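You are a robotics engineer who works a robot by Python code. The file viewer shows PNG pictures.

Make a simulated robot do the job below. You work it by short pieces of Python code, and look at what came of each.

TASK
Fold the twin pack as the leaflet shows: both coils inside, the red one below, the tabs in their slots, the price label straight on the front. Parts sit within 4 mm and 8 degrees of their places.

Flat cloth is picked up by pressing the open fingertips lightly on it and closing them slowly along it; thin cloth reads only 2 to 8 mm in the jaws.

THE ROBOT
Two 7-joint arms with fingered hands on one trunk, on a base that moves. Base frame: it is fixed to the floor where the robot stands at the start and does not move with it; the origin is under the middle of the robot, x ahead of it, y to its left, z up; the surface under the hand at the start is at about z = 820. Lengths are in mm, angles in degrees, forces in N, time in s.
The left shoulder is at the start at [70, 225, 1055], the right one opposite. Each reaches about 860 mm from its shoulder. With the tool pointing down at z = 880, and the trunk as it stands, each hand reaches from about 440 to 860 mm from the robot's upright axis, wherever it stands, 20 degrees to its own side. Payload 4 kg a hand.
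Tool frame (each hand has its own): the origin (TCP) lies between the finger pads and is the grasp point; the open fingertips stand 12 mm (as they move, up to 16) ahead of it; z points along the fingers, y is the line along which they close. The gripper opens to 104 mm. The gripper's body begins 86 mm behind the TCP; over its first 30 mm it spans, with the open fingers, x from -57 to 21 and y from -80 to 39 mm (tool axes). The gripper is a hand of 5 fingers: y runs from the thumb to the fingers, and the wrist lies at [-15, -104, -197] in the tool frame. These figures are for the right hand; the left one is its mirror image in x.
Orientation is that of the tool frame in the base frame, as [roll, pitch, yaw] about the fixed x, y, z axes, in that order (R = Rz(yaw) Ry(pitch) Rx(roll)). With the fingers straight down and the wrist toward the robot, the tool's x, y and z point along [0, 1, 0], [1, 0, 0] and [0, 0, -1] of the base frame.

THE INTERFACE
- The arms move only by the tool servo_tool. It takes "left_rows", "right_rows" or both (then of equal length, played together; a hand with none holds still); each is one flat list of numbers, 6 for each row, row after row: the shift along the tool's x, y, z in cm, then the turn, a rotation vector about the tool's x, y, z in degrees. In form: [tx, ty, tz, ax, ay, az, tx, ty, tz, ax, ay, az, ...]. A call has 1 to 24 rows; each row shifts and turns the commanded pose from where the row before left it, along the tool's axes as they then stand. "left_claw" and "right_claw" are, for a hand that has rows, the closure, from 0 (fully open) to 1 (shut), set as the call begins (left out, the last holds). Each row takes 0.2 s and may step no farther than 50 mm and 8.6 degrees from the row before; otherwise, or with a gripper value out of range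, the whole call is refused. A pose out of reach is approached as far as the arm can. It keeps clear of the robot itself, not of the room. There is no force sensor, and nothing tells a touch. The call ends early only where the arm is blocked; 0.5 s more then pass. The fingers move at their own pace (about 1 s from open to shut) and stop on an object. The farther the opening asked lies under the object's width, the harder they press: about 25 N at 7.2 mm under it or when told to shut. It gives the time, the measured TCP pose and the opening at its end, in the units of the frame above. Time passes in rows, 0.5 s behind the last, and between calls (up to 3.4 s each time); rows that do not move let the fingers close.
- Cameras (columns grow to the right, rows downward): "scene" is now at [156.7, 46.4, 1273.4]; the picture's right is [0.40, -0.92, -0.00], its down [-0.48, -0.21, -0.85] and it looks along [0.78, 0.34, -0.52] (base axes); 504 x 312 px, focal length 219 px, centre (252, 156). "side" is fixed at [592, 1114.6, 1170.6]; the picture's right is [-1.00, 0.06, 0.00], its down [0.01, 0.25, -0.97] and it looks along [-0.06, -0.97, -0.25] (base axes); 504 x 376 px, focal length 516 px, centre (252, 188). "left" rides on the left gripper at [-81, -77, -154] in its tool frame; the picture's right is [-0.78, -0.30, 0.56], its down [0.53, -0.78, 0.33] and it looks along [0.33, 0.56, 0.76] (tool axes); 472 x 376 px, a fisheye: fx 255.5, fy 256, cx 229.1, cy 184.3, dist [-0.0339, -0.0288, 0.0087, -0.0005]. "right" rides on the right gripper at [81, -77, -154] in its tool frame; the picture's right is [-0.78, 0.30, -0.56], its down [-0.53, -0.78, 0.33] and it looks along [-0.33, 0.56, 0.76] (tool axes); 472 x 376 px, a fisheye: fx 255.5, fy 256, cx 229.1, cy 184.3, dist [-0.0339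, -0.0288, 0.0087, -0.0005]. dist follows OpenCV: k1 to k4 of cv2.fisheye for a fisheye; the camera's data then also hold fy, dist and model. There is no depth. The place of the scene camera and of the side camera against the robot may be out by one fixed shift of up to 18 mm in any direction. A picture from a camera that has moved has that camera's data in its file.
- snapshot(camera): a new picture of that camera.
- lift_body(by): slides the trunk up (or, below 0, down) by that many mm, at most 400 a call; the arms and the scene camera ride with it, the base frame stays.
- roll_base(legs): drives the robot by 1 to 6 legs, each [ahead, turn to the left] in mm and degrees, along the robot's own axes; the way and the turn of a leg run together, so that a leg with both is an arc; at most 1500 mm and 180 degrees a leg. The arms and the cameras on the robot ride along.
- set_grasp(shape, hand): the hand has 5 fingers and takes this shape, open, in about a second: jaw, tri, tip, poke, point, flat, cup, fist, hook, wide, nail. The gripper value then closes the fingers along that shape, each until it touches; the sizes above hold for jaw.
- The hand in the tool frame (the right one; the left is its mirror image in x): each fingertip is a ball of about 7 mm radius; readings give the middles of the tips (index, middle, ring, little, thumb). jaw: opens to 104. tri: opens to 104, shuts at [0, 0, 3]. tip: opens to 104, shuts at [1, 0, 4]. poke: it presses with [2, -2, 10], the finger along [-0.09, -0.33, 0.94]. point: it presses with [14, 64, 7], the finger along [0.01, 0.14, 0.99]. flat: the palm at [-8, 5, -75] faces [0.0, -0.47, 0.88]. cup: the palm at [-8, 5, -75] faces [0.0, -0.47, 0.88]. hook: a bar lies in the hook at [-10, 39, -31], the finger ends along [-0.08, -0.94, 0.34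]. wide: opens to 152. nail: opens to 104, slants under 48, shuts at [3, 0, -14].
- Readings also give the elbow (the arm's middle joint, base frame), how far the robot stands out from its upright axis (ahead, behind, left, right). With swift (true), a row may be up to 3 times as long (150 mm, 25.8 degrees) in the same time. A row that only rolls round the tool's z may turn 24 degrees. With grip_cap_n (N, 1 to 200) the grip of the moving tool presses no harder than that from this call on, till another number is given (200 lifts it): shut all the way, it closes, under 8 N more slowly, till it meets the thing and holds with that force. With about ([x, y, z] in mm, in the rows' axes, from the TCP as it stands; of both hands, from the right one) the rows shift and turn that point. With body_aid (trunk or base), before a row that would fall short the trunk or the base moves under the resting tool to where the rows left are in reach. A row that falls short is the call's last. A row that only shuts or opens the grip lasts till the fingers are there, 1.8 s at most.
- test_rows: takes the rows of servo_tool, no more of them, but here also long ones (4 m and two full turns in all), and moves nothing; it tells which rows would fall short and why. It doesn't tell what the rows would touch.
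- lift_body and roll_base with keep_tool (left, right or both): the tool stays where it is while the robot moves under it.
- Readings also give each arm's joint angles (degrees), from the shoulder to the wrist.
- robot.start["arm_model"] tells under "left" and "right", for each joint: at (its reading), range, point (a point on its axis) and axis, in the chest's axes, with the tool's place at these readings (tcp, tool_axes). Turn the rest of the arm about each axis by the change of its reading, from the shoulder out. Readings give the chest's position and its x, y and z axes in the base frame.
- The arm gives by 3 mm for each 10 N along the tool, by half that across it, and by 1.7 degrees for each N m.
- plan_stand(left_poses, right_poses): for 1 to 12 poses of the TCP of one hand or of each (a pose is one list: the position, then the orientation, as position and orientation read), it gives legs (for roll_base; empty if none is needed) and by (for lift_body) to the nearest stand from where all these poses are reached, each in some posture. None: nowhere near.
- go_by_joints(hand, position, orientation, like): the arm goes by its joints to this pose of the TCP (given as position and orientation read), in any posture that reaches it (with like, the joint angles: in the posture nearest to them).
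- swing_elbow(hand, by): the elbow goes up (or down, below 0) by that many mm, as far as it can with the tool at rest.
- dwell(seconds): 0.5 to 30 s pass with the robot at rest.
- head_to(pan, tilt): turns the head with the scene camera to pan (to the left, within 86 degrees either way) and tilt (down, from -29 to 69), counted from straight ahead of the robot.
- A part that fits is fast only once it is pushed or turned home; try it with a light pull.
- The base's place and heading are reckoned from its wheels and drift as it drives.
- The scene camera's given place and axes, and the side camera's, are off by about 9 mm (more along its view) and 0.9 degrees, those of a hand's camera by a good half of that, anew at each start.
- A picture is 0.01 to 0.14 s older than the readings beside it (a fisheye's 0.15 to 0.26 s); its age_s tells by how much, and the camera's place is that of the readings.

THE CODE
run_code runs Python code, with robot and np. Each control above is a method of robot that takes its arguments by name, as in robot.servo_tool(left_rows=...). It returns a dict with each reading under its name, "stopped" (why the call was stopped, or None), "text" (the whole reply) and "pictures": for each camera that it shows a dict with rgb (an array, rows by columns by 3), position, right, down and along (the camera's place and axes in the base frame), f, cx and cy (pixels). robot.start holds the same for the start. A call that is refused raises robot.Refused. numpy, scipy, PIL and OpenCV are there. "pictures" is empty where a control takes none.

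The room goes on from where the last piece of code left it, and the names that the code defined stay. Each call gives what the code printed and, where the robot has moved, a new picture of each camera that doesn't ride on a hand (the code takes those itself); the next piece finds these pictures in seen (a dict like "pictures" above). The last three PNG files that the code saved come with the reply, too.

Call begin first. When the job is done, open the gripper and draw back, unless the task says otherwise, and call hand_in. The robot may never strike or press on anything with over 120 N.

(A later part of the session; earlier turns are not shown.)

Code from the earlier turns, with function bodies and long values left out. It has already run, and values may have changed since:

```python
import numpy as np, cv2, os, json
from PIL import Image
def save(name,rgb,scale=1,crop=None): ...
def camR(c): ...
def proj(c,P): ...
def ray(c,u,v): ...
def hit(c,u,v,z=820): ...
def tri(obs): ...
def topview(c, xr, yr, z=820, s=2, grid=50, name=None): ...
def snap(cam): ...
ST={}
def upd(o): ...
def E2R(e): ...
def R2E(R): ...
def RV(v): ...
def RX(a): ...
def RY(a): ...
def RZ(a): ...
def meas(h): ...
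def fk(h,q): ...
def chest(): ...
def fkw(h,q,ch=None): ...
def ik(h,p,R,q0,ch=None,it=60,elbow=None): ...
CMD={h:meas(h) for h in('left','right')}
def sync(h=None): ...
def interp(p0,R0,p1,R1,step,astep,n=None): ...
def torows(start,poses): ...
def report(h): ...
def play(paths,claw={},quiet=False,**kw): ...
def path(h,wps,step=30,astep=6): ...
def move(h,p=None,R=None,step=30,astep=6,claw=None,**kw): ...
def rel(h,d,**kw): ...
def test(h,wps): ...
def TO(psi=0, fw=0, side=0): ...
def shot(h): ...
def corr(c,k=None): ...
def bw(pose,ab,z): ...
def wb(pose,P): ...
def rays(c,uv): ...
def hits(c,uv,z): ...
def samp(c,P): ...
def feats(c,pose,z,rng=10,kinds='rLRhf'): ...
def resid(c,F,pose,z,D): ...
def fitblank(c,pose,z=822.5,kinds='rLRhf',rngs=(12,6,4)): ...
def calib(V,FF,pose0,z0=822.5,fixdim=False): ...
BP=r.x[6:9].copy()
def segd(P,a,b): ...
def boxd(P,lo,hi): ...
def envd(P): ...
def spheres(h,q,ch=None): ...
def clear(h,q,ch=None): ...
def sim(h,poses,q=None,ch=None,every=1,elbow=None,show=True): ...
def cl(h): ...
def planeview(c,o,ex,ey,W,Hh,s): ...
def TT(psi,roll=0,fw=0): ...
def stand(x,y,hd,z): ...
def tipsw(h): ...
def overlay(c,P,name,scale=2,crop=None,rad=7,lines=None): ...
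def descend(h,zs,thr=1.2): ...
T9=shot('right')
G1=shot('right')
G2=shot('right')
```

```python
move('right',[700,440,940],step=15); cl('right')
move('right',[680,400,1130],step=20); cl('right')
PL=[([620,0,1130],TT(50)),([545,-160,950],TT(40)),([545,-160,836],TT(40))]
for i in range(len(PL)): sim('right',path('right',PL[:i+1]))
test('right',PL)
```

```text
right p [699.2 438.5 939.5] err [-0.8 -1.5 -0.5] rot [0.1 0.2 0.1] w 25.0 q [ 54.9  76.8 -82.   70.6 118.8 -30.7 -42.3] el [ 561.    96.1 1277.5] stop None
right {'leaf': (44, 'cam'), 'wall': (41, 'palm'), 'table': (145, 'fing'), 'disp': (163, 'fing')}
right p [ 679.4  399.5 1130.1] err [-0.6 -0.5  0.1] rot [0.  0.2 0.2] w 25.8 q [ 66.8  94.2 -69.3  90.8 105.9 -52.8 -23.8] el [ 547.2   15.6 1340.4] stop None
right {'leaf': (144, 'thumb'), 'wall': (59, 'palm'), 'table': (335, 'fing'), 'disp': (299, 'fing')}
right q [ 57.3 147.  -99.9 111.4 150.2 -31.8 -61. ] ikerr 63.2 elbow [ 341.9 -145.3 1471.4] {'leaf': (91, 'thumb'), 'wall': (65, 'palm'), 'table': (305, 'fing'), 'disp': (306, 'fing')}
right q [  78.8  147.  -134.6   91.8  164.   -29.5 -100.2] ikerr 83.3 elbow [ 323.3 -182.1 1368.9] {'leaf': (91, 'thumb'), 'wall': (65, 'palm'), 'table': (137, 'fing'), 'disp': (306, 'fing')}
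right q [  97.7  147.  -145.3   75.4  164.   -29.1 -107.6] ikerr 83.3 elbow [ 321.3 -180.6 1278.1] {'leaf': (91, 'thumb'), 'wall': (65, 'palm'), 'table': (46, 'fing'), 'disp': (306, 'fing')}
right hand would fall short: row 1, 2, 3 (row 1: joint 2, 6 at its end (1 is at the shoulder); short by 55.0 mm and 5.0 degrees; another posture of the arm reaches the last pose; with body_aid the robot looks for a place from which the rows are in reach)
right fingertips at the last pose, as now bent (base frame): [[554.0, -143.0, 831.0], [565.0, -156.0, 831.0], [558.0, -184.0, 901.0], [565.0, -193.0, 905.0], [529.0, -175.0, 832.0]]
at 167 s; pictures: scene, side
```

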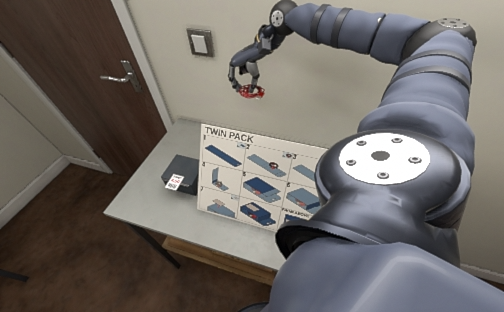

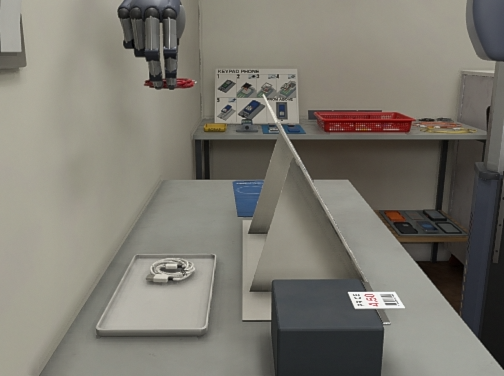

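```python
move('right',[660,400,1160],step=20); move('right',[570,390,1160],step=20); cl('right'); print(ST['stands out'])
o=upd(robot.roll_base(legs=[[0,-55]])); sync(); report('right'); print(ST['robot x, y, heading'],o['stopped']); cl('right'); cl('left')
upd(robot.head_to(pan=-35,tilt=55))
PL=[([540,-190,950],TT(40)),([545,-160,836],TT(40))]
for i in range(len(PL)): sim('right',path('right',PL[:i+1]))
test('right',PL)
```

```text
right p [ 660.9  398.2 1160.1] err [ 0.9 -1.8  0.1] rot [0.  0.2 0.2] w 25.8 q [ 69.   95.9 -65.8  95.6 103.4 -57.5 -18.1] el [ 540.6    9.6 1337.5] stop None
right p [ 569.   387.7 1160.2] err [-1.  -2.3  0.2] rot [0.  0.2 0.2] w 24.0 q [ 70.1 102.7 -67.5 116.2  96.2 -53.7  -1.3] el [ 526.7  -27.8 1352.7] stop None
right {'leaf': (102, 'thumb'), 'wall': (168, 'palm'), 'table': (367, 'fing'), 'disp': (300, 'fing')}
[628.0, 270.0, 515.0, 613.0]
right p [ 527.2 -178.5 1159. ] err [0. 0. 0.] rot [0. 0. 0.] w 24.0 q [ 70.  102.6 -67.5 116.1  96.3 -53.7  -1.5] el [ 160.5 -378.8 1348.6] stop None
[1.5, 147.9, 14.9] None
right {'leaf': (251, 'fing'), 'wall': (179, 'fing'), 'table': (366, 'fing'), 'disp': (729, 'fing')}
left {'leaf': (299, 'fing'), 'wall': (273, 'fing'), 'table': (430, 'upper'), 'disp': (390, 'upper')}
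right q [ 57.2  90.2 -90.2  99.8 105.1 -22.7 -30.7] ikerr 0.0 elbow [ 227.8 -367.  1315.7] {'leaf': (227, 'fing'), 'wall': (167, 'fing'), 'table': (156, 'fing'), 'disp': (673, 'fing')}
right q [ 47.8  75.3 -94.1  87.2 109.8  -9.4 -37. ] ikerr 0.0 elbow [ 281.  -336.2 1255.8] {'leaf': (196, 'fing'), 'wall': (163, 'fing'), 'table': (42, 'fing'), 'disp': (636, 'fing')}
every row is in reach
right fingertips at the last pose, as now bent (base frame): [[552.0, -142.0, 833.0], [563.0, -155.0, 833.0], [556.0, -182.0, 903.0], [563.0, -192.0, 907.0], [527.0, -173.0, 834.0]]
at 174 s; pictures: scene, side
```

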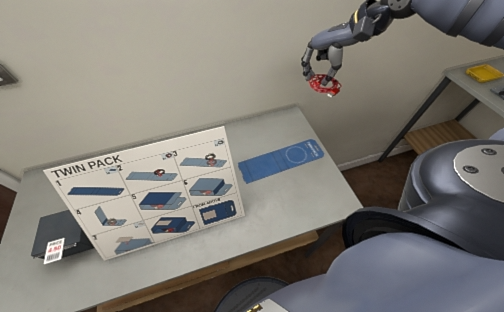

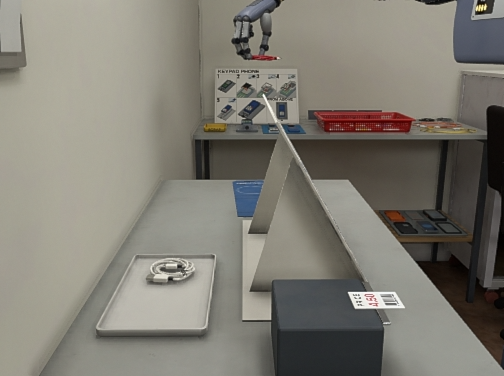

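```python
move('right',[500,-235,900],TT(44),step=25)
c=shot('right'); save('a.png',c['rgb'],2)
p,F,e=fitblank(corr(c),BP); print(p,len(F),e); BP=p
P,R=c['tool']; print(P)
topview(corr(c),(P[0]-70,P[0]+50),(P[1]-70,P[1]+50),z=P[2]-3.6,s=6,grid=10,name='b.png'); HC=c
```

```text
right p [ 497.5 -235.1  901.5] err [-2.5 -0.1  1.5] rot [-0.1 -0.2 -0.2] w 23.5 q [  58.7   91.6 -103.3   94.3  141.   -18.2  -73.1] el [ 217.4 -369.9 1314.9] stop None
[ 530.7 -177.6   90.9] 113 0.23174849361552413
[ 497.8 -235.   901.8]
at 177 s; pictures: scene, side, a.png, b.png
```

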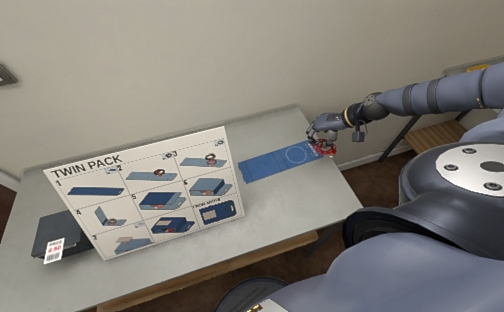

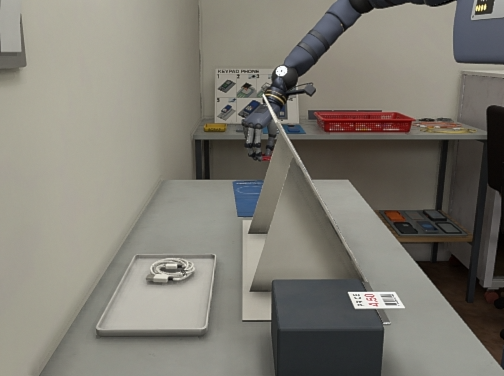

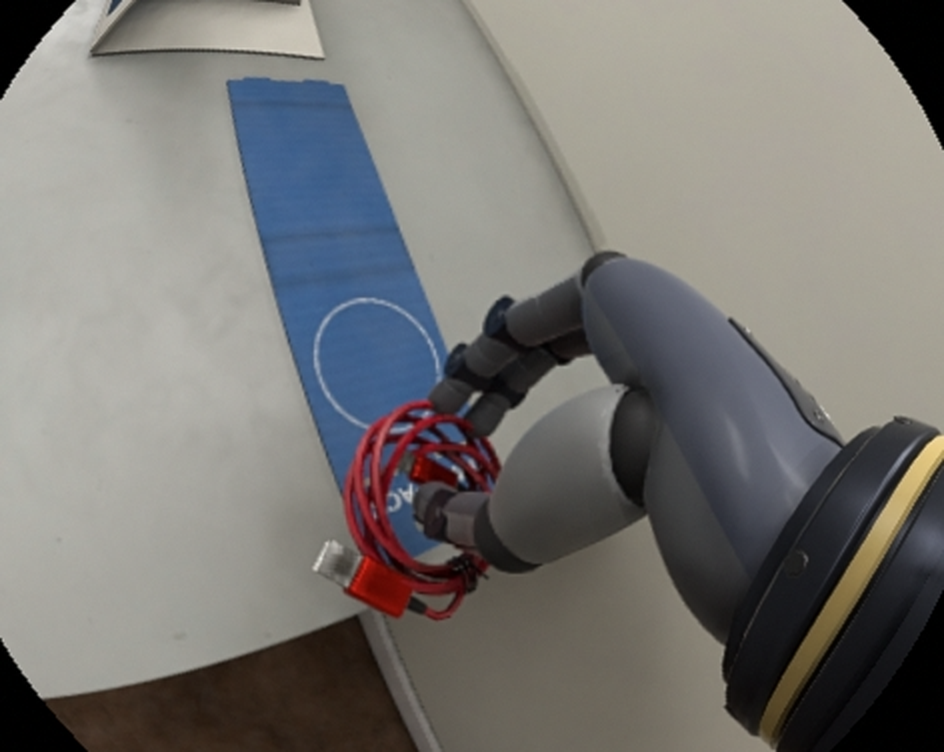

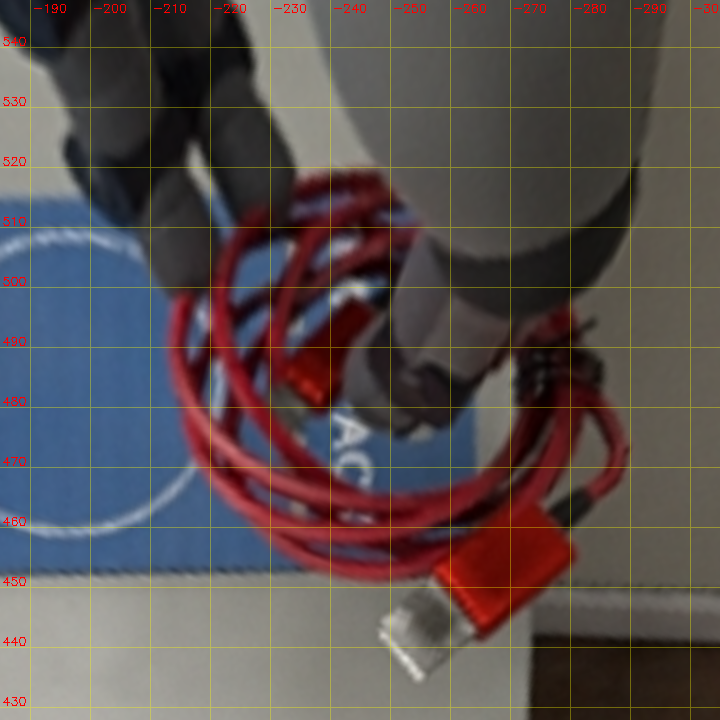

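```python
def moveto(h,p,R=None,n=2,**kw):
    # go there and trim the command so that the measured place is the wanted one
    p=np.array(p,float); move(h,p,R,quiet=True,**kw)
    for _ in range(n):
        e=meas(h)[0]-p
        if np.linalg.norm(e)<1.0: break
        move(h,CMD[h][0]-0.8*e,quiet=True)
    report(h)
moveto('right',[543,-164.6,850],TT(44),step=12)
descend('right',CMD['right'][0][2]-np.array([5,9,11,13,14.5,16]))
c=shot('right'); save('a.png',c['rgb'],3,(110,110,330,340))
p,F,e=fitblank(corr(c),BP,kinds='LRhf'); print(p,len(F),e)
def blankview(c,pose,ar=(-70,70),br=(-70,70),z=828,s=6,name=None,circ=(34.5,),grid=10):
    # picture: up = -b (far side), right = -a (header)
    a=np.arange(ar[1],ar[0],-1/s); b=np.arange(br[0],br[1],1/s); A,B=np.meshgrid(a,b)
    uv=proj(c,bw(pose,np.stack([A,B],-1),z)).astype(np.float32)
    im=cv2.remap(np.asarray(c['rgb']).astype(np.uint8),uv[...,0],uv[...,1],cv2.INTER_CUBIC); ov=im.copy()
    px=lambda a_,b_:(int(round((ar[1]-a_)*s)),int(round((b_-br[0])*s)))
    if grid:
        for g in range(int(np.ceil(ar[0]/grid))*grid,ar[1]+1,grid): cv2.line(ov,px(g,br[0]),px(g,br[1]),(255,255,0),1); cv2.putText(ov,str(g),(px(g,0)[0]+1,11),0,0.35,(255,0,0),1)
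        for g in range(int(np.ceil(br[0]/grid))*grid,br[1]+1,grid): cv2.line(ov,px(ar[0],g),px(ar[1],g),(255,255,0),1); cv2.putText(ov,str(g),(1,px(0,g)[1]-2),0,0.35,(255,0,0),1)
        im=cv2.addWeighted(ov,0.4,im,0.6,0)
    for r_ in circ: cv2.circle(im,px(0,0),int(r_*s),(0,255,0),1)
    if name: Image.fromarray(im).save(name)
    return im
blankview(corr(c),p,z=830,name='b.png')
```

```text
right p [ 542.8 -164.5  849.2] err [-0.8  0.3  0.9] rot [0.1 0.1 0.1] w 22.6 q [  62.5   76.5 -110.3   87.7  135.   -10.7  -62.1] el [ 286.7 -336.3 1274.3] stop None
843.3199999999999 [ 542.6 -163.1  844.9] [-1.   1.7  1.6]
[ 529.3 -179.5   90.8] 61 0.25968188677993886
at 182 s; pictures: scene, side, a.png, b.png
```

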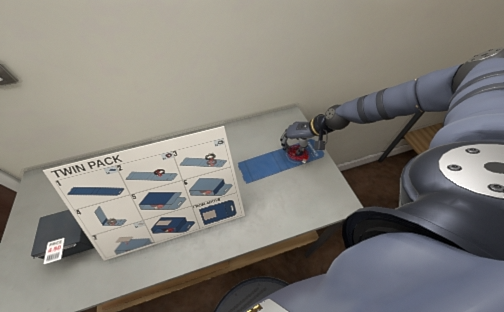

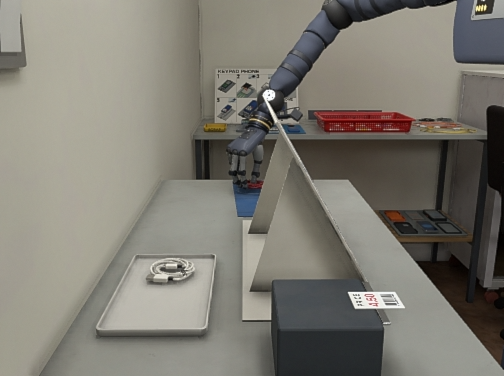

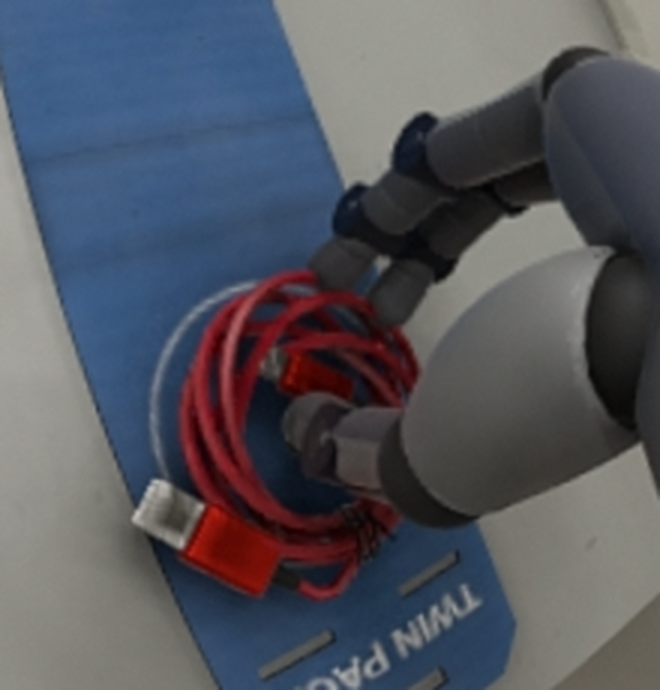

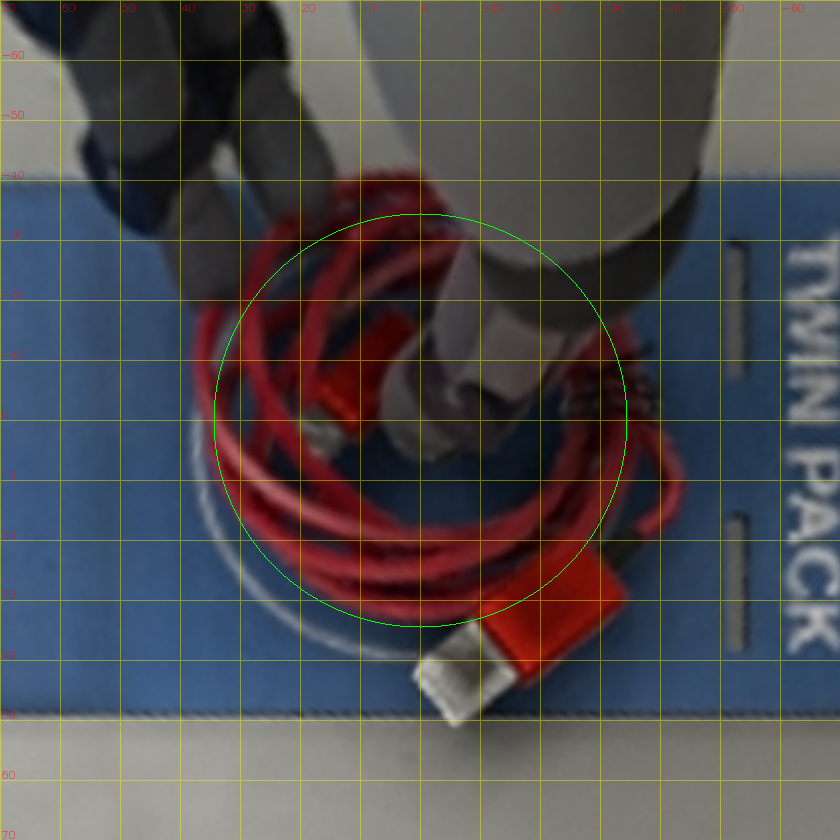

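```python
move('right',[543.2,-166.5,838],step=4)
descend('right',[836,834.5,833,831.5],thr=2.3)
c=shot('right'); save('a.png',c['rgb'],3,(110,110,330,340))
p,F,e=fitblank(corr(c),BP,kinds='LRhf'); print(p,len(F),e)
blankview(corr(c),p,z=830,name='b.png')
```

```text
right p [ 540.7 -165.1  838.7] err [-2.5  1.4  0.7] rot [ 0.1 -0.   0.1] w 23.6 q [  57.7   75.5 -106.1   85.8  138.3  -10.7  -66.3] el [ 287.4 -333.8 1263.3] stop None
836 [ 542.  -165.6  837.1] [-1.2  0.9  1.1]
834.5 [ 541.3 -165.5  835.6] [-1.9  1.   1.1]
833 [ 542.4 -165.7  833.4] [-0.8  0.8  0.4]
831.5 [ 542.3 -165.6  833.3] [-0.9  0.9  1.8]
[ 529.8 -177.6   90.7] 81 0.3654622910403031
at 185 s; pictures: scene, side, a.png, b.png
```

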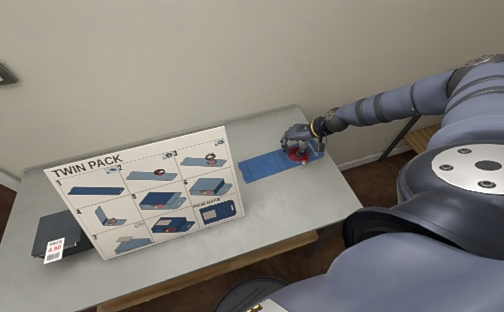

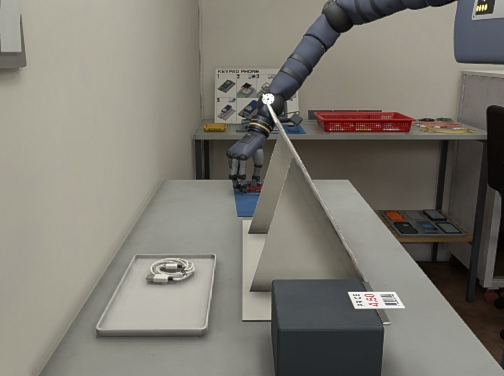

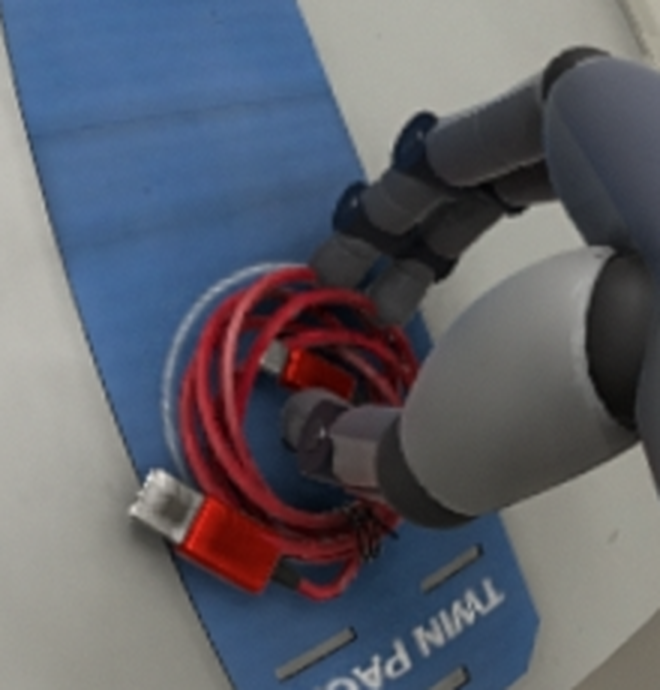

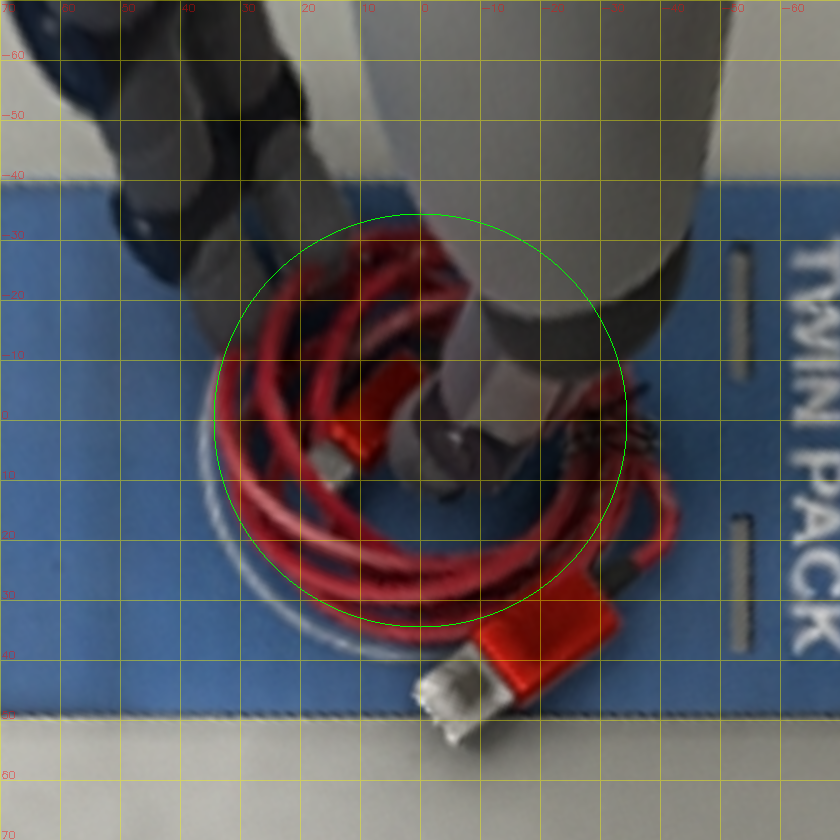

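```python
move('right',[543.2,-166.5,833.6])
move('right',claw=0.65); move('right'); print(ST['right_fingertips'])
move('right',[543.2,-166.5,870],step=5)
move('right',[560,-250,900],TT(20,0,-15),step=20); c1=shot('right')
move('right',[590,-230,900],TT(-15,0,-15),step=20); c2=shot('right')
ims=[]
for c in (c1,c2):
    p,F,e=fitblank(corr(c),BP,kinds='LRhf'); print(p,len(F),e); ims.append(blankview(corr(c),p,z=829,s=5))
save('b.png',np.hstack(ims))
```

```text
right p [ 542.3 -165.6  833.3] err [-0.9  0.9 -0.3] rot [0.1 0.1 0.1] w 24.5 q [  56.1   75.1 -104.7   85.1  139.1  -10.7  -67.4] el [ 287.7 -334.  1261.3] stop None
right p [ 542.2 -165.6  833.2] err [-1.   0.9 -0.4] rot [ 0.1  0.1 -0.1] w 36.2 q [  55.9   75.1 -104.5   85.1  139.2  -10.7  -67.5] el [ 288.1 -334.5 1265. ] stop None
right p [ 542.2 -165.6  833.3] err [-1.   0.9 -0.3] rot [ 0.1  0.1 -0.1] w 36.0 q [  55.9   75.1 -104.6   85.1  139.2  -10.7  -67.5] el [ 288.1 -334.5 1265. ] stop None
[[9.6, 24.9, 4.8], [-8.1, 25.4, 3.9], [-25.2, -6.0, -61.9], [-36.6, -5.3, -67.5], [1.4, -25.8, 2.8]]
right p [ 541.1 -165.7  870.7] err [-2.1  0.8  0.7] rot [ 0.2  0.1 -0.1] w 36.1 q [  68.2   79.1 -113.6   90.8  126.7  -12.1  -53.5] el [ 274.7 -343.7 1287.6] stop None
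right p [ 558.7 -248.   900.1] err [-1.3  2.   0.1] rot [ 0.1 -0.1 -0.2] w 36.1 q [  84.6   80.6 -122.1   85.8   92.6  -30.5   -0.4] el [ 279.6 -349.1 1306.6] stop None
right p [ 588.9 -228.3  899.7] err [-1.1  1.7 -0.3] rot [0.2 0.  0. ] w 36.1 q [  84.7   74.  -122.6   86.2   67.3  -38.    59.3] el [ 311.5 -326.5 1307.1] stop None
[ 529.3 -176.9   90.8] 99 0.3113624281714288
[ 530.4 -177.1   90.8] 71 0.11453452211068973
at 193 s; pictures: scene, side, b.png
```

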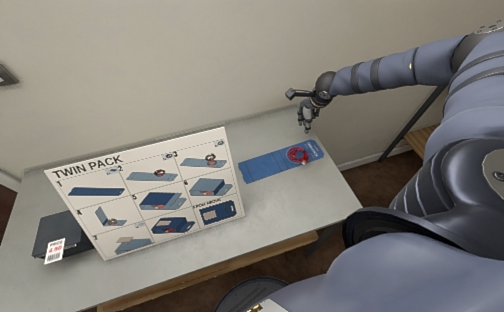

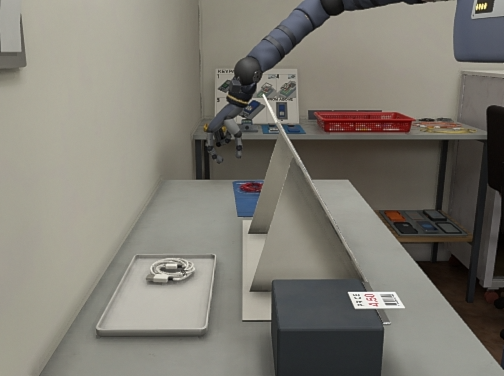

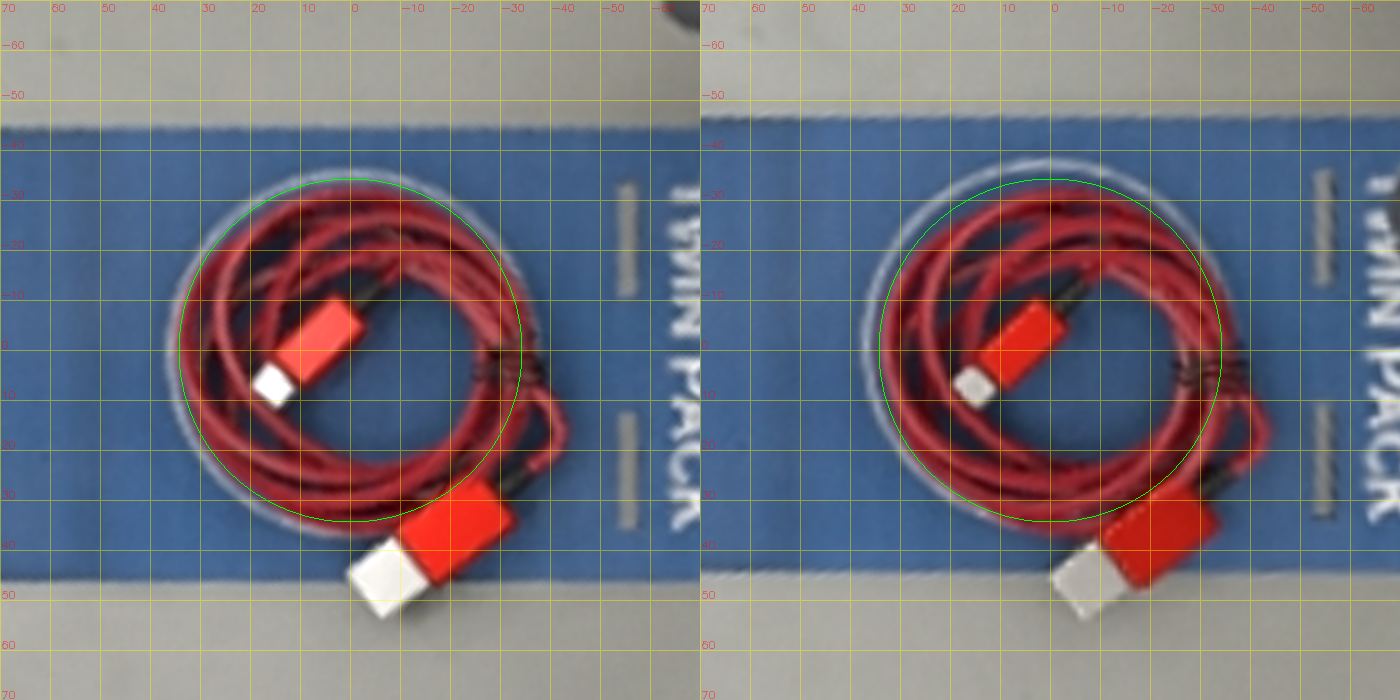

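```python
BP=np.array([530.0,-177.3,90.8])
move('right',[535,-175,880],TT(39),step=20,claw=0.08); move('right')
th=np.array(ST['right_fingertips'][4]); Rn=TT(39)
def tcp_for(tipw,tipt,R): return np.array(tipw)-R@np.array(tipt)
n=np.array([-0.615,0.79]); c0=np.array([-30.8,44.5])
P0=tcp_for(bw(BP,c0+5*n,831.5),th,Rn); P1=tcp_for(bw(BP,c0-1.5*n,831.5),th,Rn); print(P0,P1)
moveto('right',P0+[0,0,14],step=10); moveto('right',P0,step=4)
c=shot('right'); print(wb(BP,tipsw('right')[4]))
off=CMD['right'][0]-meas('right')[0]
move('right',P1+off,step=1.2); print(wb(BP,tipsw('right')[4]))
move('right',P0+off,step=3); rel('right',[0,0,40],step=8)
move('right',[575,-240,900],TT(5,0,-15),step=20); c=shot('right')
p,F,e=fitblank(corr(c),BP,kinds='LRhf'); print(p,len(F),e); blankview(corr(c),p,z=829,s=6,name='b.png')
```

```text
right p [ 533.7 -174.9  880.1] err [-1.3  0.1  0.1] rot [-0.1  0.2  0.1] w 96.7 q [  72.3   81.7 -118.    94.5  109.8   -9.5  -33.5] el [ 268.2 -351.6 1299.7] stop None
right p [ 533.5 -174.6  880.1] err [-1.5  0.4  0.1] rot [-0.   0.2  0.1] w 96.7 q [  72.3   81.7 -118.    94.5  109.8   -9.6  -33.4] el [ 268.2 -351.6 1299.7] stop None
[ 524.8 -177.3  834.3] [ 529.9 -173.2  834.3]
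right p [ 525.6 -177.2  847.8] err [-1.2  0.6  0.5] rot [-0.   0.2  0.1] w 96.7 q [  58.4   79.2 -108.    90.8  123.7   -6.5  -48.7] el [ 273.6 -345.8 1280.3] stop None
right p [ 523.6 -178.1  833.9] err [-2.7  0.4 -0.6] rot [-0.   0.2  0.1] w 96.8 q [  51.    78.  -101.3   88.8  128.3   -6.3  -54.5] el [ 270.4 -341.3 1271.5] stop None
[-34.4  49.5]
right p [ 531.3 -173.7  834.7] err [-1.2  0.2 -0.2] rot [-0.   0.4  0.2] w 96.8 q [  53.9   77.  -103.9   88.2  126.1   -6.4  -51.5] el [ 280.2 -339.3 1268.7] stop None
[-30.5  41.8]
right p [ 526.8 -178.   834.5] err [-0.7 -0.  -0.4] rot [-0.   0.4  0.2] w 96.8 q [  51.7   77.9 -101.8   88.8  127.3   -6.5  -53.3] el [ 274.5 -341.7 1270.2] stop None
right p [ 525.9 -177.7  875.5] err [-1.6  0.3  0.6] rot [-0.   0.4  0.2] w 96.8 q [  66.4   82.5 -112.7   94.8  110.3   -9.2  -35.1] el [ 263.3 -350.5 1298.7] stop None
right p [ 574.8 -239.7  900.4] err [-0.2  0.3  0.4] rot [ 0.3  0.1 -0.2] w 96.8 q [  80.    77.7 -117.4   85.6   78.4  -32.3   27.7] el [ 291.8 -339.  1309.6] stop None
[ 530.  -178.6   91. ] 76 0.1730472850877657
at 208 s; pictures: scene, side, b.png
```

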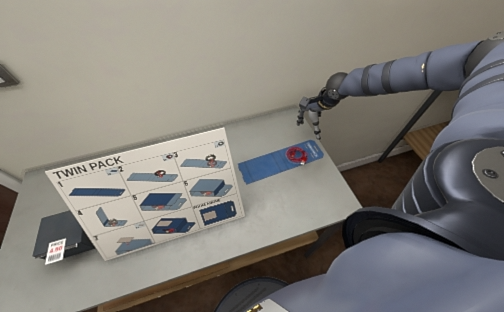

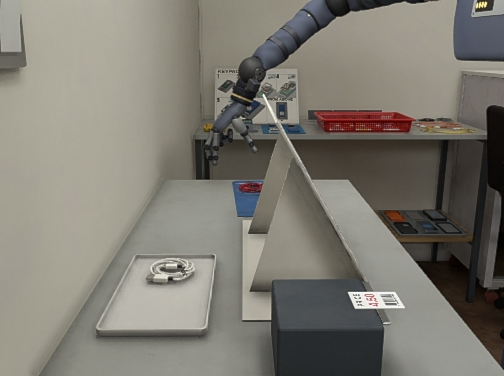

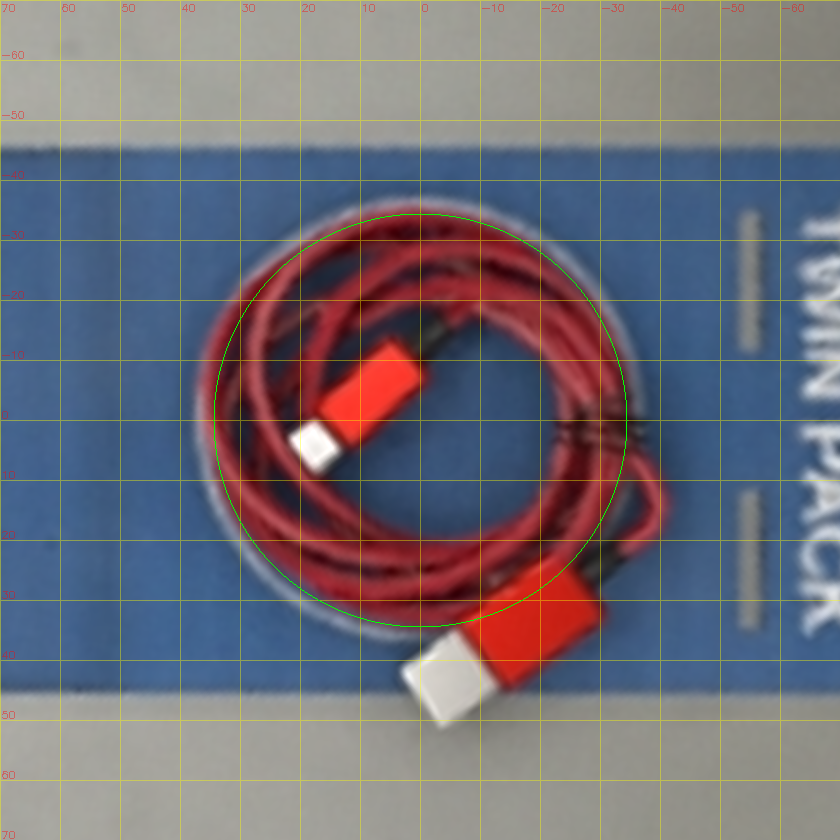

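```python
def redplug(c,pose,z=832.5):
    s=4; im=blankview(c,pose,(-50,10),(10,70),z=z,s=s,circ=(),grid=0).astype(float)
    m=((im[...,0]>140)&(im[...,1]<0.33*im[...,0])&(im[...,2]<0.22*im[...,0])).astype(np.uint8)
    m=cv2.morphologyEx(m,cv2.MORPH_OPEN,np.ones((17,17),np.uint8))
    if m.sum()==0: return None
    v,u=np.nonzero(m); return np.array([10-u.mean()/s,10+v.mean()/s]),m.sum()/s/s
print(redplug(corr(c),p),[redplug(corr(k),fitblank(corr(k),BP,kinds='LRhf')[0]) for k in (c1,c2)])
Rn=TT(80); fm=np.mean(np.array(ST['right_fingertips'])[:2],0)
n=np.array([np.cos(np.radians(10)),-np.sin(np.radians(10))]); c0=np.array([1.7,-0.8])+41*n
P0=tcp_for(bw(BP,c0+5*n,831),fm,Rn); print(P0)
test('right',[(P0+[0,0,50],Rn),(P0,Rn)])
```

```text
(array([-18.1,  32.8]), np.float64(226.5625)) [(array([-20.9,  35.3]), np.float64(242.3125)), (array([-20.8,  35.3]), np.float64(203.8125))]
[ 528.6 -184.5  834.9]
every row is in reach
right fingertips at the last pose, as now bent (base frame): [[528.0, -128.0, 832.0], [545.0, -131.0, 832.0], [551.0, -195.0, 891.0], [561.0, -198.0, 898.0], [518.0, -238.0, 833.0]]
at 208 s; pictures: scene, side
```

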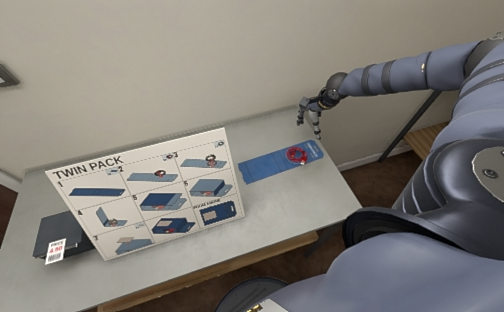

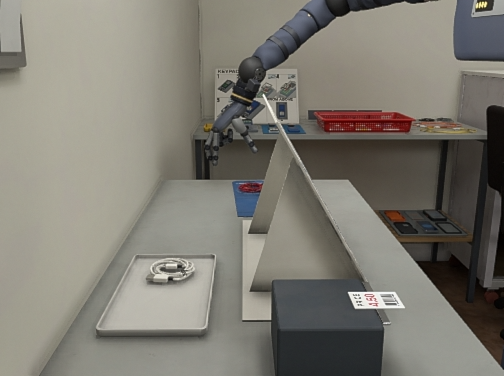

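```python
move('right',P0+[0,0,50],Rn,step=20); moveto('right',P0+[0,0,15],step=10); move('right',CMD['right'][0]-[0,0,15],step=4)
def plugnow():
    c=shot('right'); p,F,e=fitblank(corr(c),BP,kinds='LRhfr',rngs=(5,3)); return redplug(corr(c),p),p,c
r0,p,c=plugnow(); print(r0,p); d=bw([0,0,BP[2]],-n,0)
for i in range(10):
    rel('right',d*(1.5 if i<2 else 0.7),quiet=True); r1,p,c=plugnow(); print(i,r1,p,wb(BP,tipsw('right')[:2].mean(0)))
    if r1[0][0]<r0[0][0]-1.2: break
rel('right',-d*6,step=3); rel('right',[0,0,45],step=8)
move('right',[575,-240,900],TT(5,0,-15),step=20); c=shot('right')
p,F,e=fitblank(corr(c),BP,kinds='LRhf'); print(p,len(F),e,redplug(corr(c),p)); blankview(corr(c),p,z=829,s=6,name='b.png'); RED1=(c,p)
```

```text
right p [ 526.  -183.7  884.9] err [-2.6  0.8  0. ] rot [0.1 0.2 0.4] w 96.8 q [ 57.6  76.3 -96.6  77.1 140.9 -45.5 -98.9] el [ 283.5 -336.8 1276.2] stop None
right p [ 528.9 -185.   849.7] err [-0.9 -0.2  0.5] rot [ 0.1  0.2 -0. ] w 96.8 q [  57.3   72.4 -101.3   71.6  147.6  -43.9 -105.4] el [ 300.3 -327.7 1261. ] stop None
right p [ 528.3 -183.   835.3] err [-1.5  1.8  1.1] rot [ 0.1  0.2 -0. ] w 96.8 q [  52.    70.5  -96.3   68.9  147.   -44.1 -106.4] el [ 300.5 -320.9 1247.6] stop None
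(array([-14.2,  37.1]), np.float64(78.1875)) [ 531. -179.   91.]
0 (array([-13.9,  36.5]), np.float64(88.75)) [ 531.6 -179.1   91. ] [45.4 -8. ]
1 (array([-15.7,  36.6]), np.float64(90.0)) [ 530.9 -176.6   91. ] [44.3 -8.8]
right p [ 528.4 -181.   835. ] err [-1.9  0.8  0.8] rot [ 0.1  0.2 -0. ] w 96.8 q [  51.8   70.4  -96.1   69.2  146.7  -43.8 -106. ] el [ 304.6 -321.3 1246.6] stop None
right p [ 528.7 -181.4  880.3] err [-1.6  0.4  1.1] rot [ 0.1  0.2 -0. ] w 96.8 q [ 56.6  75.8 -95.4  76.6 140.5 -45.4 -98.4] el [ 286.5 -333.8 1272.9] stop None
right p [ 573.4 -240.   902.2] err [-1.6  0.   2.2] rot [-0.   0.   0.1] w 96.8 q [  74.3   78.1 -110.6   85.6   77.   -33.6   27.3] el [ 286.5 -341.3 1303.2] stop None
[ 531.1 -177.4   91. ] 76 0.09986134902950038 (array([-17.7,  33.1]), np.float64(226.5))
at 222 s; pictures: scene, side, b.png
```

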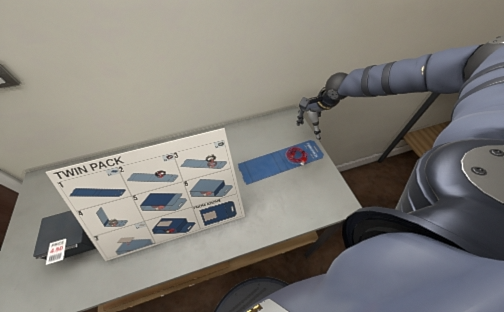

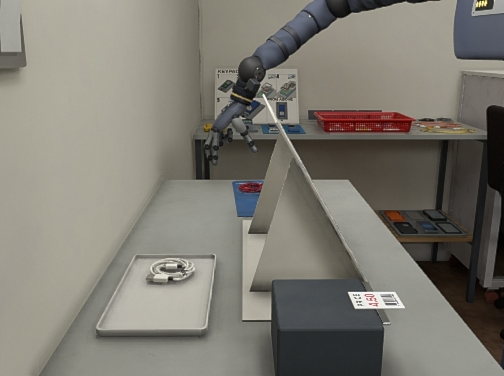

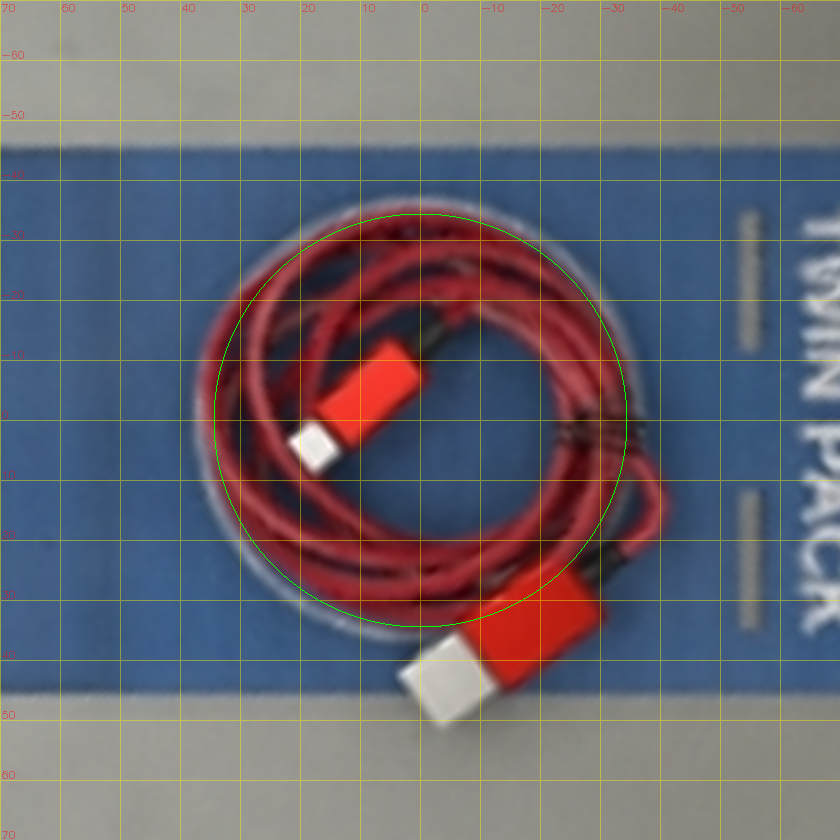

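```python
def patch(c,pose,ar,br,z,s=5): return blankview(corr(c),pose,ar,br,z=z,s=s,circ=(),grid=0).astype(np.float32)
def shift(c0,c1,pose,ar,br,z,m=6,s=5):
    A=patch(c0,pose,ar,br,z,s); B=patch(c1,pose,(ar[0]-m,ar[1]+m),(br[0]-m,br[1]+m),z,s)
    r=cv2.matchTemplate(B,A,cv2.TM_CCOEFF_NORMED); _,mx,_,l=cv2.minMaxLoc(r)
    return np.array([-(l[0]/s-m),l[1]/s-m]),round(mx,2)
move('right',P0+[0,0,50],Rn,step=20); moveto('right',P0+[0,0,15],step=10); move('right',CMD['right'][0]-[0,0,15],step=4)
ca=shot('right'); save('a.png',patch(ca,BP,(-110,60),(-55,60),826))
for i in range(12):
    rel('right',d*(1.5 if i<2 else 0.7),quiet=True); cb=shot('right')
    s1,q1=shift(ca,cb,BP,(-18,6),(32,54),831); s2,q2=shift(ca,cb,BP,(-102,-80),(22,52),822.5)
    print(i,s1,q1,s2,q2,s1-s2,wb(BP,tipsw('right')[:2].mean(0)))
    if (s1-s2)[0]<-1.2: break
rel('right',-d*6,step=3); rel('right',[0,0,45],step=8)
move('right',[575,-240,900],TT(5,0,-15),step=20); c=shot('right')
p,F,e=fitblank(corr(c),BP,kinds='LRhf'); print(p,len(F),e,redplug(corr(c),p)); blankview(corr(c),p,z=829,s=6,name='b.png'); RED1=(c,p)
```

```text
right p [ 526.5 -183.4  885.7] err [-2.1  1.1  0.9] rot [0.2 0.2 0.3] w 96.8 q [ 58.4  76.5 -97.4  77.1 141.4 -45.6 -99.1] el [ 289.1 -336.8 1276.1] stop None
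right p [ 528.1 -185.4  850.1] err [-2.5 -0.1  2.5] rot [ 0.3  0.4 -0. ] w 96.8 q [  53.1   72.   -96.    70.8  145.5  -44.6 -104.5] el [ 299.7 -325.4 1257.2] stop None
right p [ 529.  -184.4  833.9] err [-1.6  0.9  1.3] rot [0.4 0.3 0.3] w 96.8 q [  50.8   69.8  -95.1   67.7  147.1  -44.6 -106.9] el [ 302.4 -319.  1242.6] stop None
0 [1.6 1.2] 0.99 [-0.2  1.2] 1.0 [1.8 0. ] [46.1 -9.3]
1 [-0.2  0.4] 0.98 [-1.4  0.6] 1.0 [ 1.2 -0.2] [43.3 -8.9]
2 [-0.2  0.4] 0.99 [-1.4  0.6] 1.0 [ 1.2 -0.2] [43.3 -8.9]
3 [1.2 0.8] 0.98 [0.4 1. ] 1.0 [ 0.8 -0.2] [43.4 -9.1]
4 [-0.6  1.4] 0.99 [-1.4  1.6] 1.0 [ 0.8 -0.2] [40.9 -7.3]
5 [-0.6  1.4] 0.99 [-1.6  1.6] 1.0 [ 1.  -0.2] [40.9 -7.3]
6 [-0.4  0.8] 0.99 [-1.2  1. ] 1.0 [ 0.8 -0.2] [39.6 -7.9]
7 [-0.4  1.2] 0.99 [-0.6  1.2] 1.0 [0.2 0. ] [39.8 -7. ]
8 [-1.2  1.2] 0.99 [-1.6  1.2] 1.0 [0.4 0. ] [39.2 -7.5]
9 [-1.   1.2] 0.99 [-0.8  1.2] 1.0 [-0.2  0. ] [39.  -7.4]
10 [-2.6  1.4] 0.99 [-1.2  1.2] 1.0 [-1.4  0.2] [37.  -6.3]
right p [ 529.2 -186.9  834.5] err [-0.8  1.6  1.9] rot [ 0.2  0.3 -0. ] w 96.8 q [  50.3   69.9  -94.5   67.4  147.1  -45.  -107.1] el [ 300.2 -318.3 1242.3] stop None
right p [ 528.5 -188.7  878.7] err [-1.5 -0.2  1.1] rot [ 0.2  0.2 -0. ] w 96.8 q [ 54.8  75.7 -93.7  75.2 141.1 -46.3 -99.8] el [ 286.9 -334.6 1273.5] stop None
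right p [ 573.6 -239.3  903.3] err [-1.4  0.7  3.3] rot [-0.   0.1  0. ] w 96.8 q [  70.9   78.4 -106.5   85.6   76.4  -34.3   27.1] el [ 287.5 -339.  1299.7] stop None
[ 530.6 -176.6   91. ] 75 0.14905262505578615 (array([-20.8,  33.4]), np.float64(219.5))
at 245 s; pictures: scene, side, a.png, b.png
```

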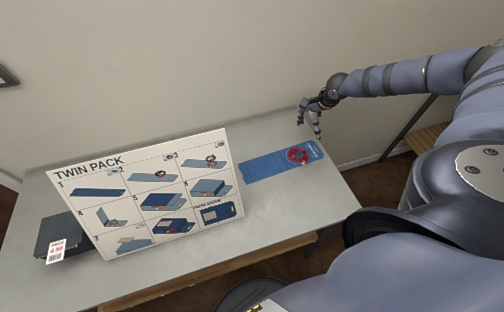

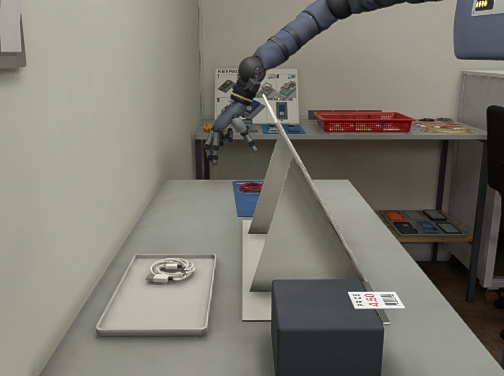

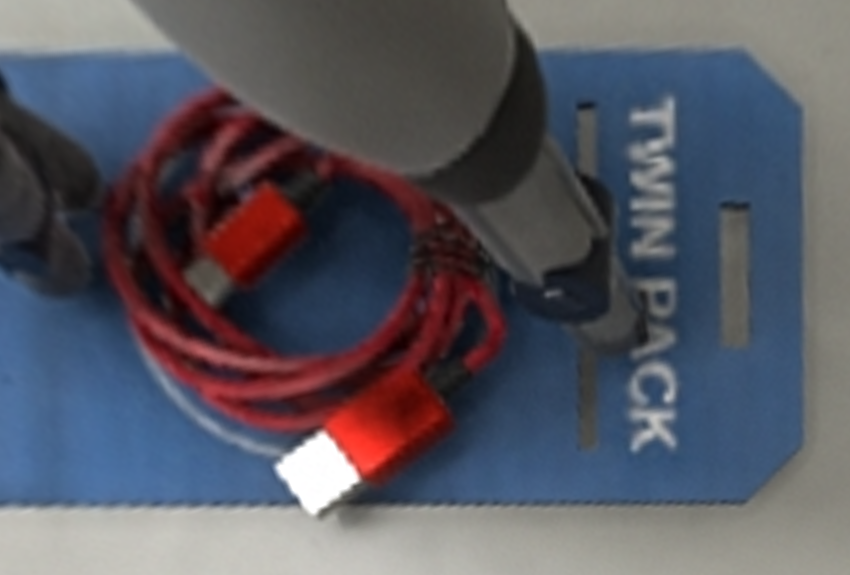

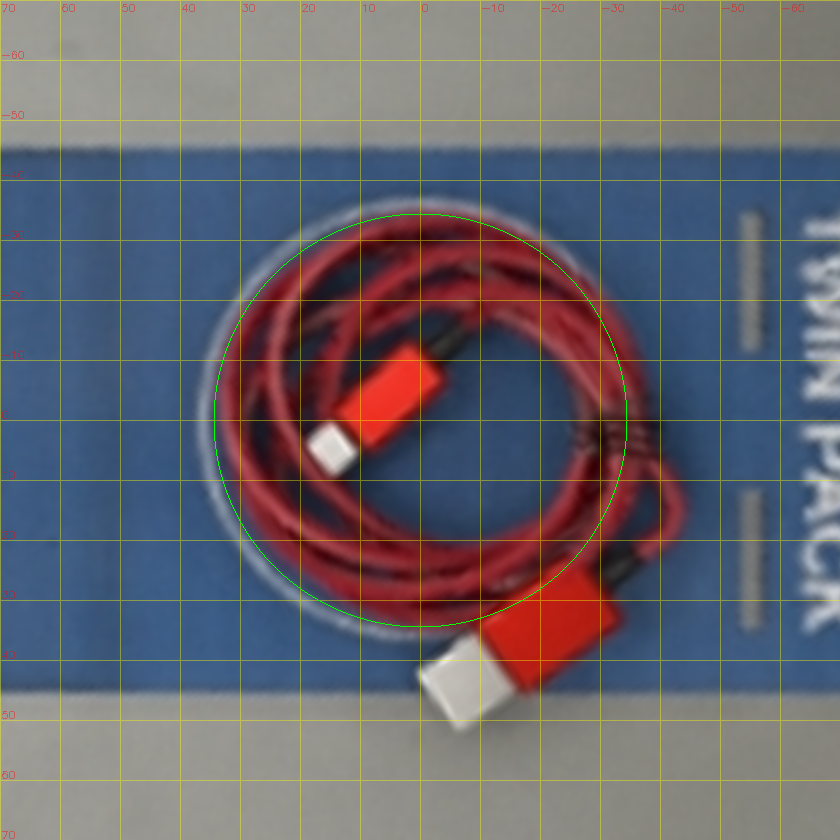

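```python
move('right',[527,-178,1160],TT(30),step=25,claw=0.1); cl('right'); print(ST['stands out'])
o=upd(robot.roll_base(legs=[[0,55]])); sync(); report('right'); print(ST['robot x, y, heading'],o['stopped']); cl('right')
move('right',[680,350,1160],TT(80),step=25); cl('right')
PL=[([690,338,925],TT(80)),([690,338,836],TT(80))]
for i in range(len(PL)): sim('right',path('right',PL[:i+1]))
test('right',PL)
```

```text
right p [ 526.6 -176.8 1161. ] err [-0.4  1.2  1. ] rot [ 0.  -0.2  0. ] w 96.2 q [ 87.  101.7 -80.9 116.7  93.2 -58.    0.1] el [ 162.2 -377.2 1329.7] stop None
right {'leaf': (250, 'fing'), 'wall': (180, 'fing'), 'table': (369, 'fing'), 'disp': (729, 'fing')}
[628.0, 270.0, 516.0, 613.0]
right p [ 570.5  385.8 1161.6] err [0. 0. 0.] rot [0. 0. 0.] w 96.1 q [ 86.8 101.7 -80.9 116.5  93.3 -58.    0. ] el [ 526.3  -25.8 1330.4] stop None
[4.3, 148.1, 69.5] None
right {'leaf': (104, 'thumb'), 'wall': (169, 'palm'), 'table': (368, 'fing'), 'disp': (302, 'fing')}
right p [ 679.3  349.6 1159.8] err [-0.7 -0.4 -0.2] rot [ 0.  -0.3  0. ] w 96.1 q [ 85.1 101.7 -80.5  96.9 102.1 -58.9 -17.9] el [ 524.   -30.  1330.4] stop None
right {'leaf': (160, 'thumb'), 'wall': (61, 'palm'), 'table': (367, 'fing'), 'disp': (342, 'fing')}
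right q [  73.7   90.4 -112.6   83.4  132.   -19.8  -50.7] ikerr 0.0 elbow [ 549.    30.3 1313.8] {'leaf': (28, 'cam'), 'wall': (49, 'palm'), 'table': (130, 'fing'), 'disp': (199, 'fing')}
right q [ 39.9  79.1 -89.   70.2 164.  -15.8 -82.8] ikerr 0.0 elbow [ 553.7   70.8 1262.8] {'leaf': (16, 'cam'), 'wall': (49, 'palm'), 'table': (41, 'fing'), 'disp': (185, 'fing')}
every row is in reach
right fingertips at the last pose, as now bent (base frame): [[692.0, 392.0, 831.0], [708.0, 391.0, 832.0], [714.0, 328.0, 891.0], [724.0, 325.0, 898.0], [681.0, 285.0, 833.0]]
at 253 s; pictures: scene, side
```

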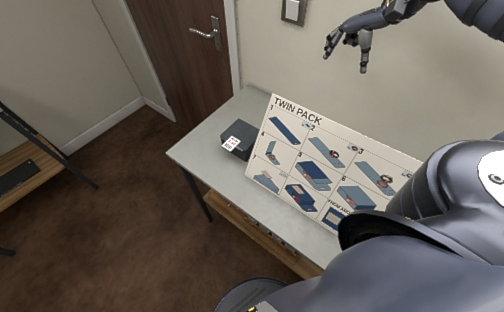

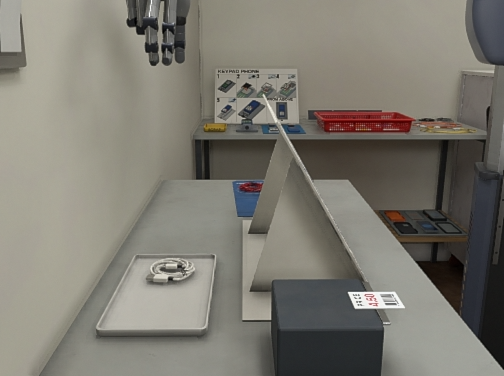

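```python
move('right',[695,340,1080],step=20); cl('right')
move('right',[695,335,930],TT(80,2),step=18); cl('right')
if ST['right_elbow'][2]>1295:
    upd(robot.swing_elbow(hand='right',by=float(1290-ST['right_elbow'][2]))); report('right'); cl('right')
sim('right',path('right',[([690,338,836],TT(80))]))
W1=shot('right'); save('a.png',W1['rgb'],2)
topview(corr(W1),(625,765),(260,410),z=830.5,s=6,name='c.png',grid=10)
```

```text
right p [ 695.6  340.8 1079.4] err [ 0.6  0.8 -0.6] rot [ 0.1 -0.2  0.1] w 96.1 q [ 79.8 101.2 -90.2  93.3 107.2 -45.2 -26.5] el [ 525.9  -21.3 1332.9] stop None
right {'leaf': (127, 'cam'), 'wall': (45, 'palm'), 'table': (287, 'fing'), 'disp': (289, 'fing')}
right p [695.2 336.9 930.1] err [0.2 1.9 0.1] rot [ 0.2 -0.2 -0. ] w 96.2 q [  70.3   90.3 -108.4   81.   137.5  -23.   -55.3] el [ 548.4   31.  1312.3] stop None
right {'leaf': (40, 'cam'), 'wall': (41, 'palm'), 'table': (136, 'fing'), 'disp': (207, 'fing')}
right p [695.2 337.  930.2] err [0.2 2.  0.2] rot [ 0.2 -0.2 -0. ] w 96.2 q [  70.4   90.3 -108.4   81.1  137.4  -23.   -55.2] el [ 548.3   30.8 1313.5] stop None
right {'leaf': (40, 'cam'), 'wall': (41, 'palm'), 'table': (136, 'fing'), 'disp': (207, 'fing')}
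right q [ 39.9  79.1 -89.1  70.3 164.  -15.8 -82.8] ikerr 0.0 elbow [ 553.9   70.8 1262.9] {'leaf': (16, 'cam'), 'wall': (43, 'palm'), 'table': (41, 'fing'), 'disp': (185, 'fing')}
at 258 s; pictures: scene, side, a.png, c.png
```

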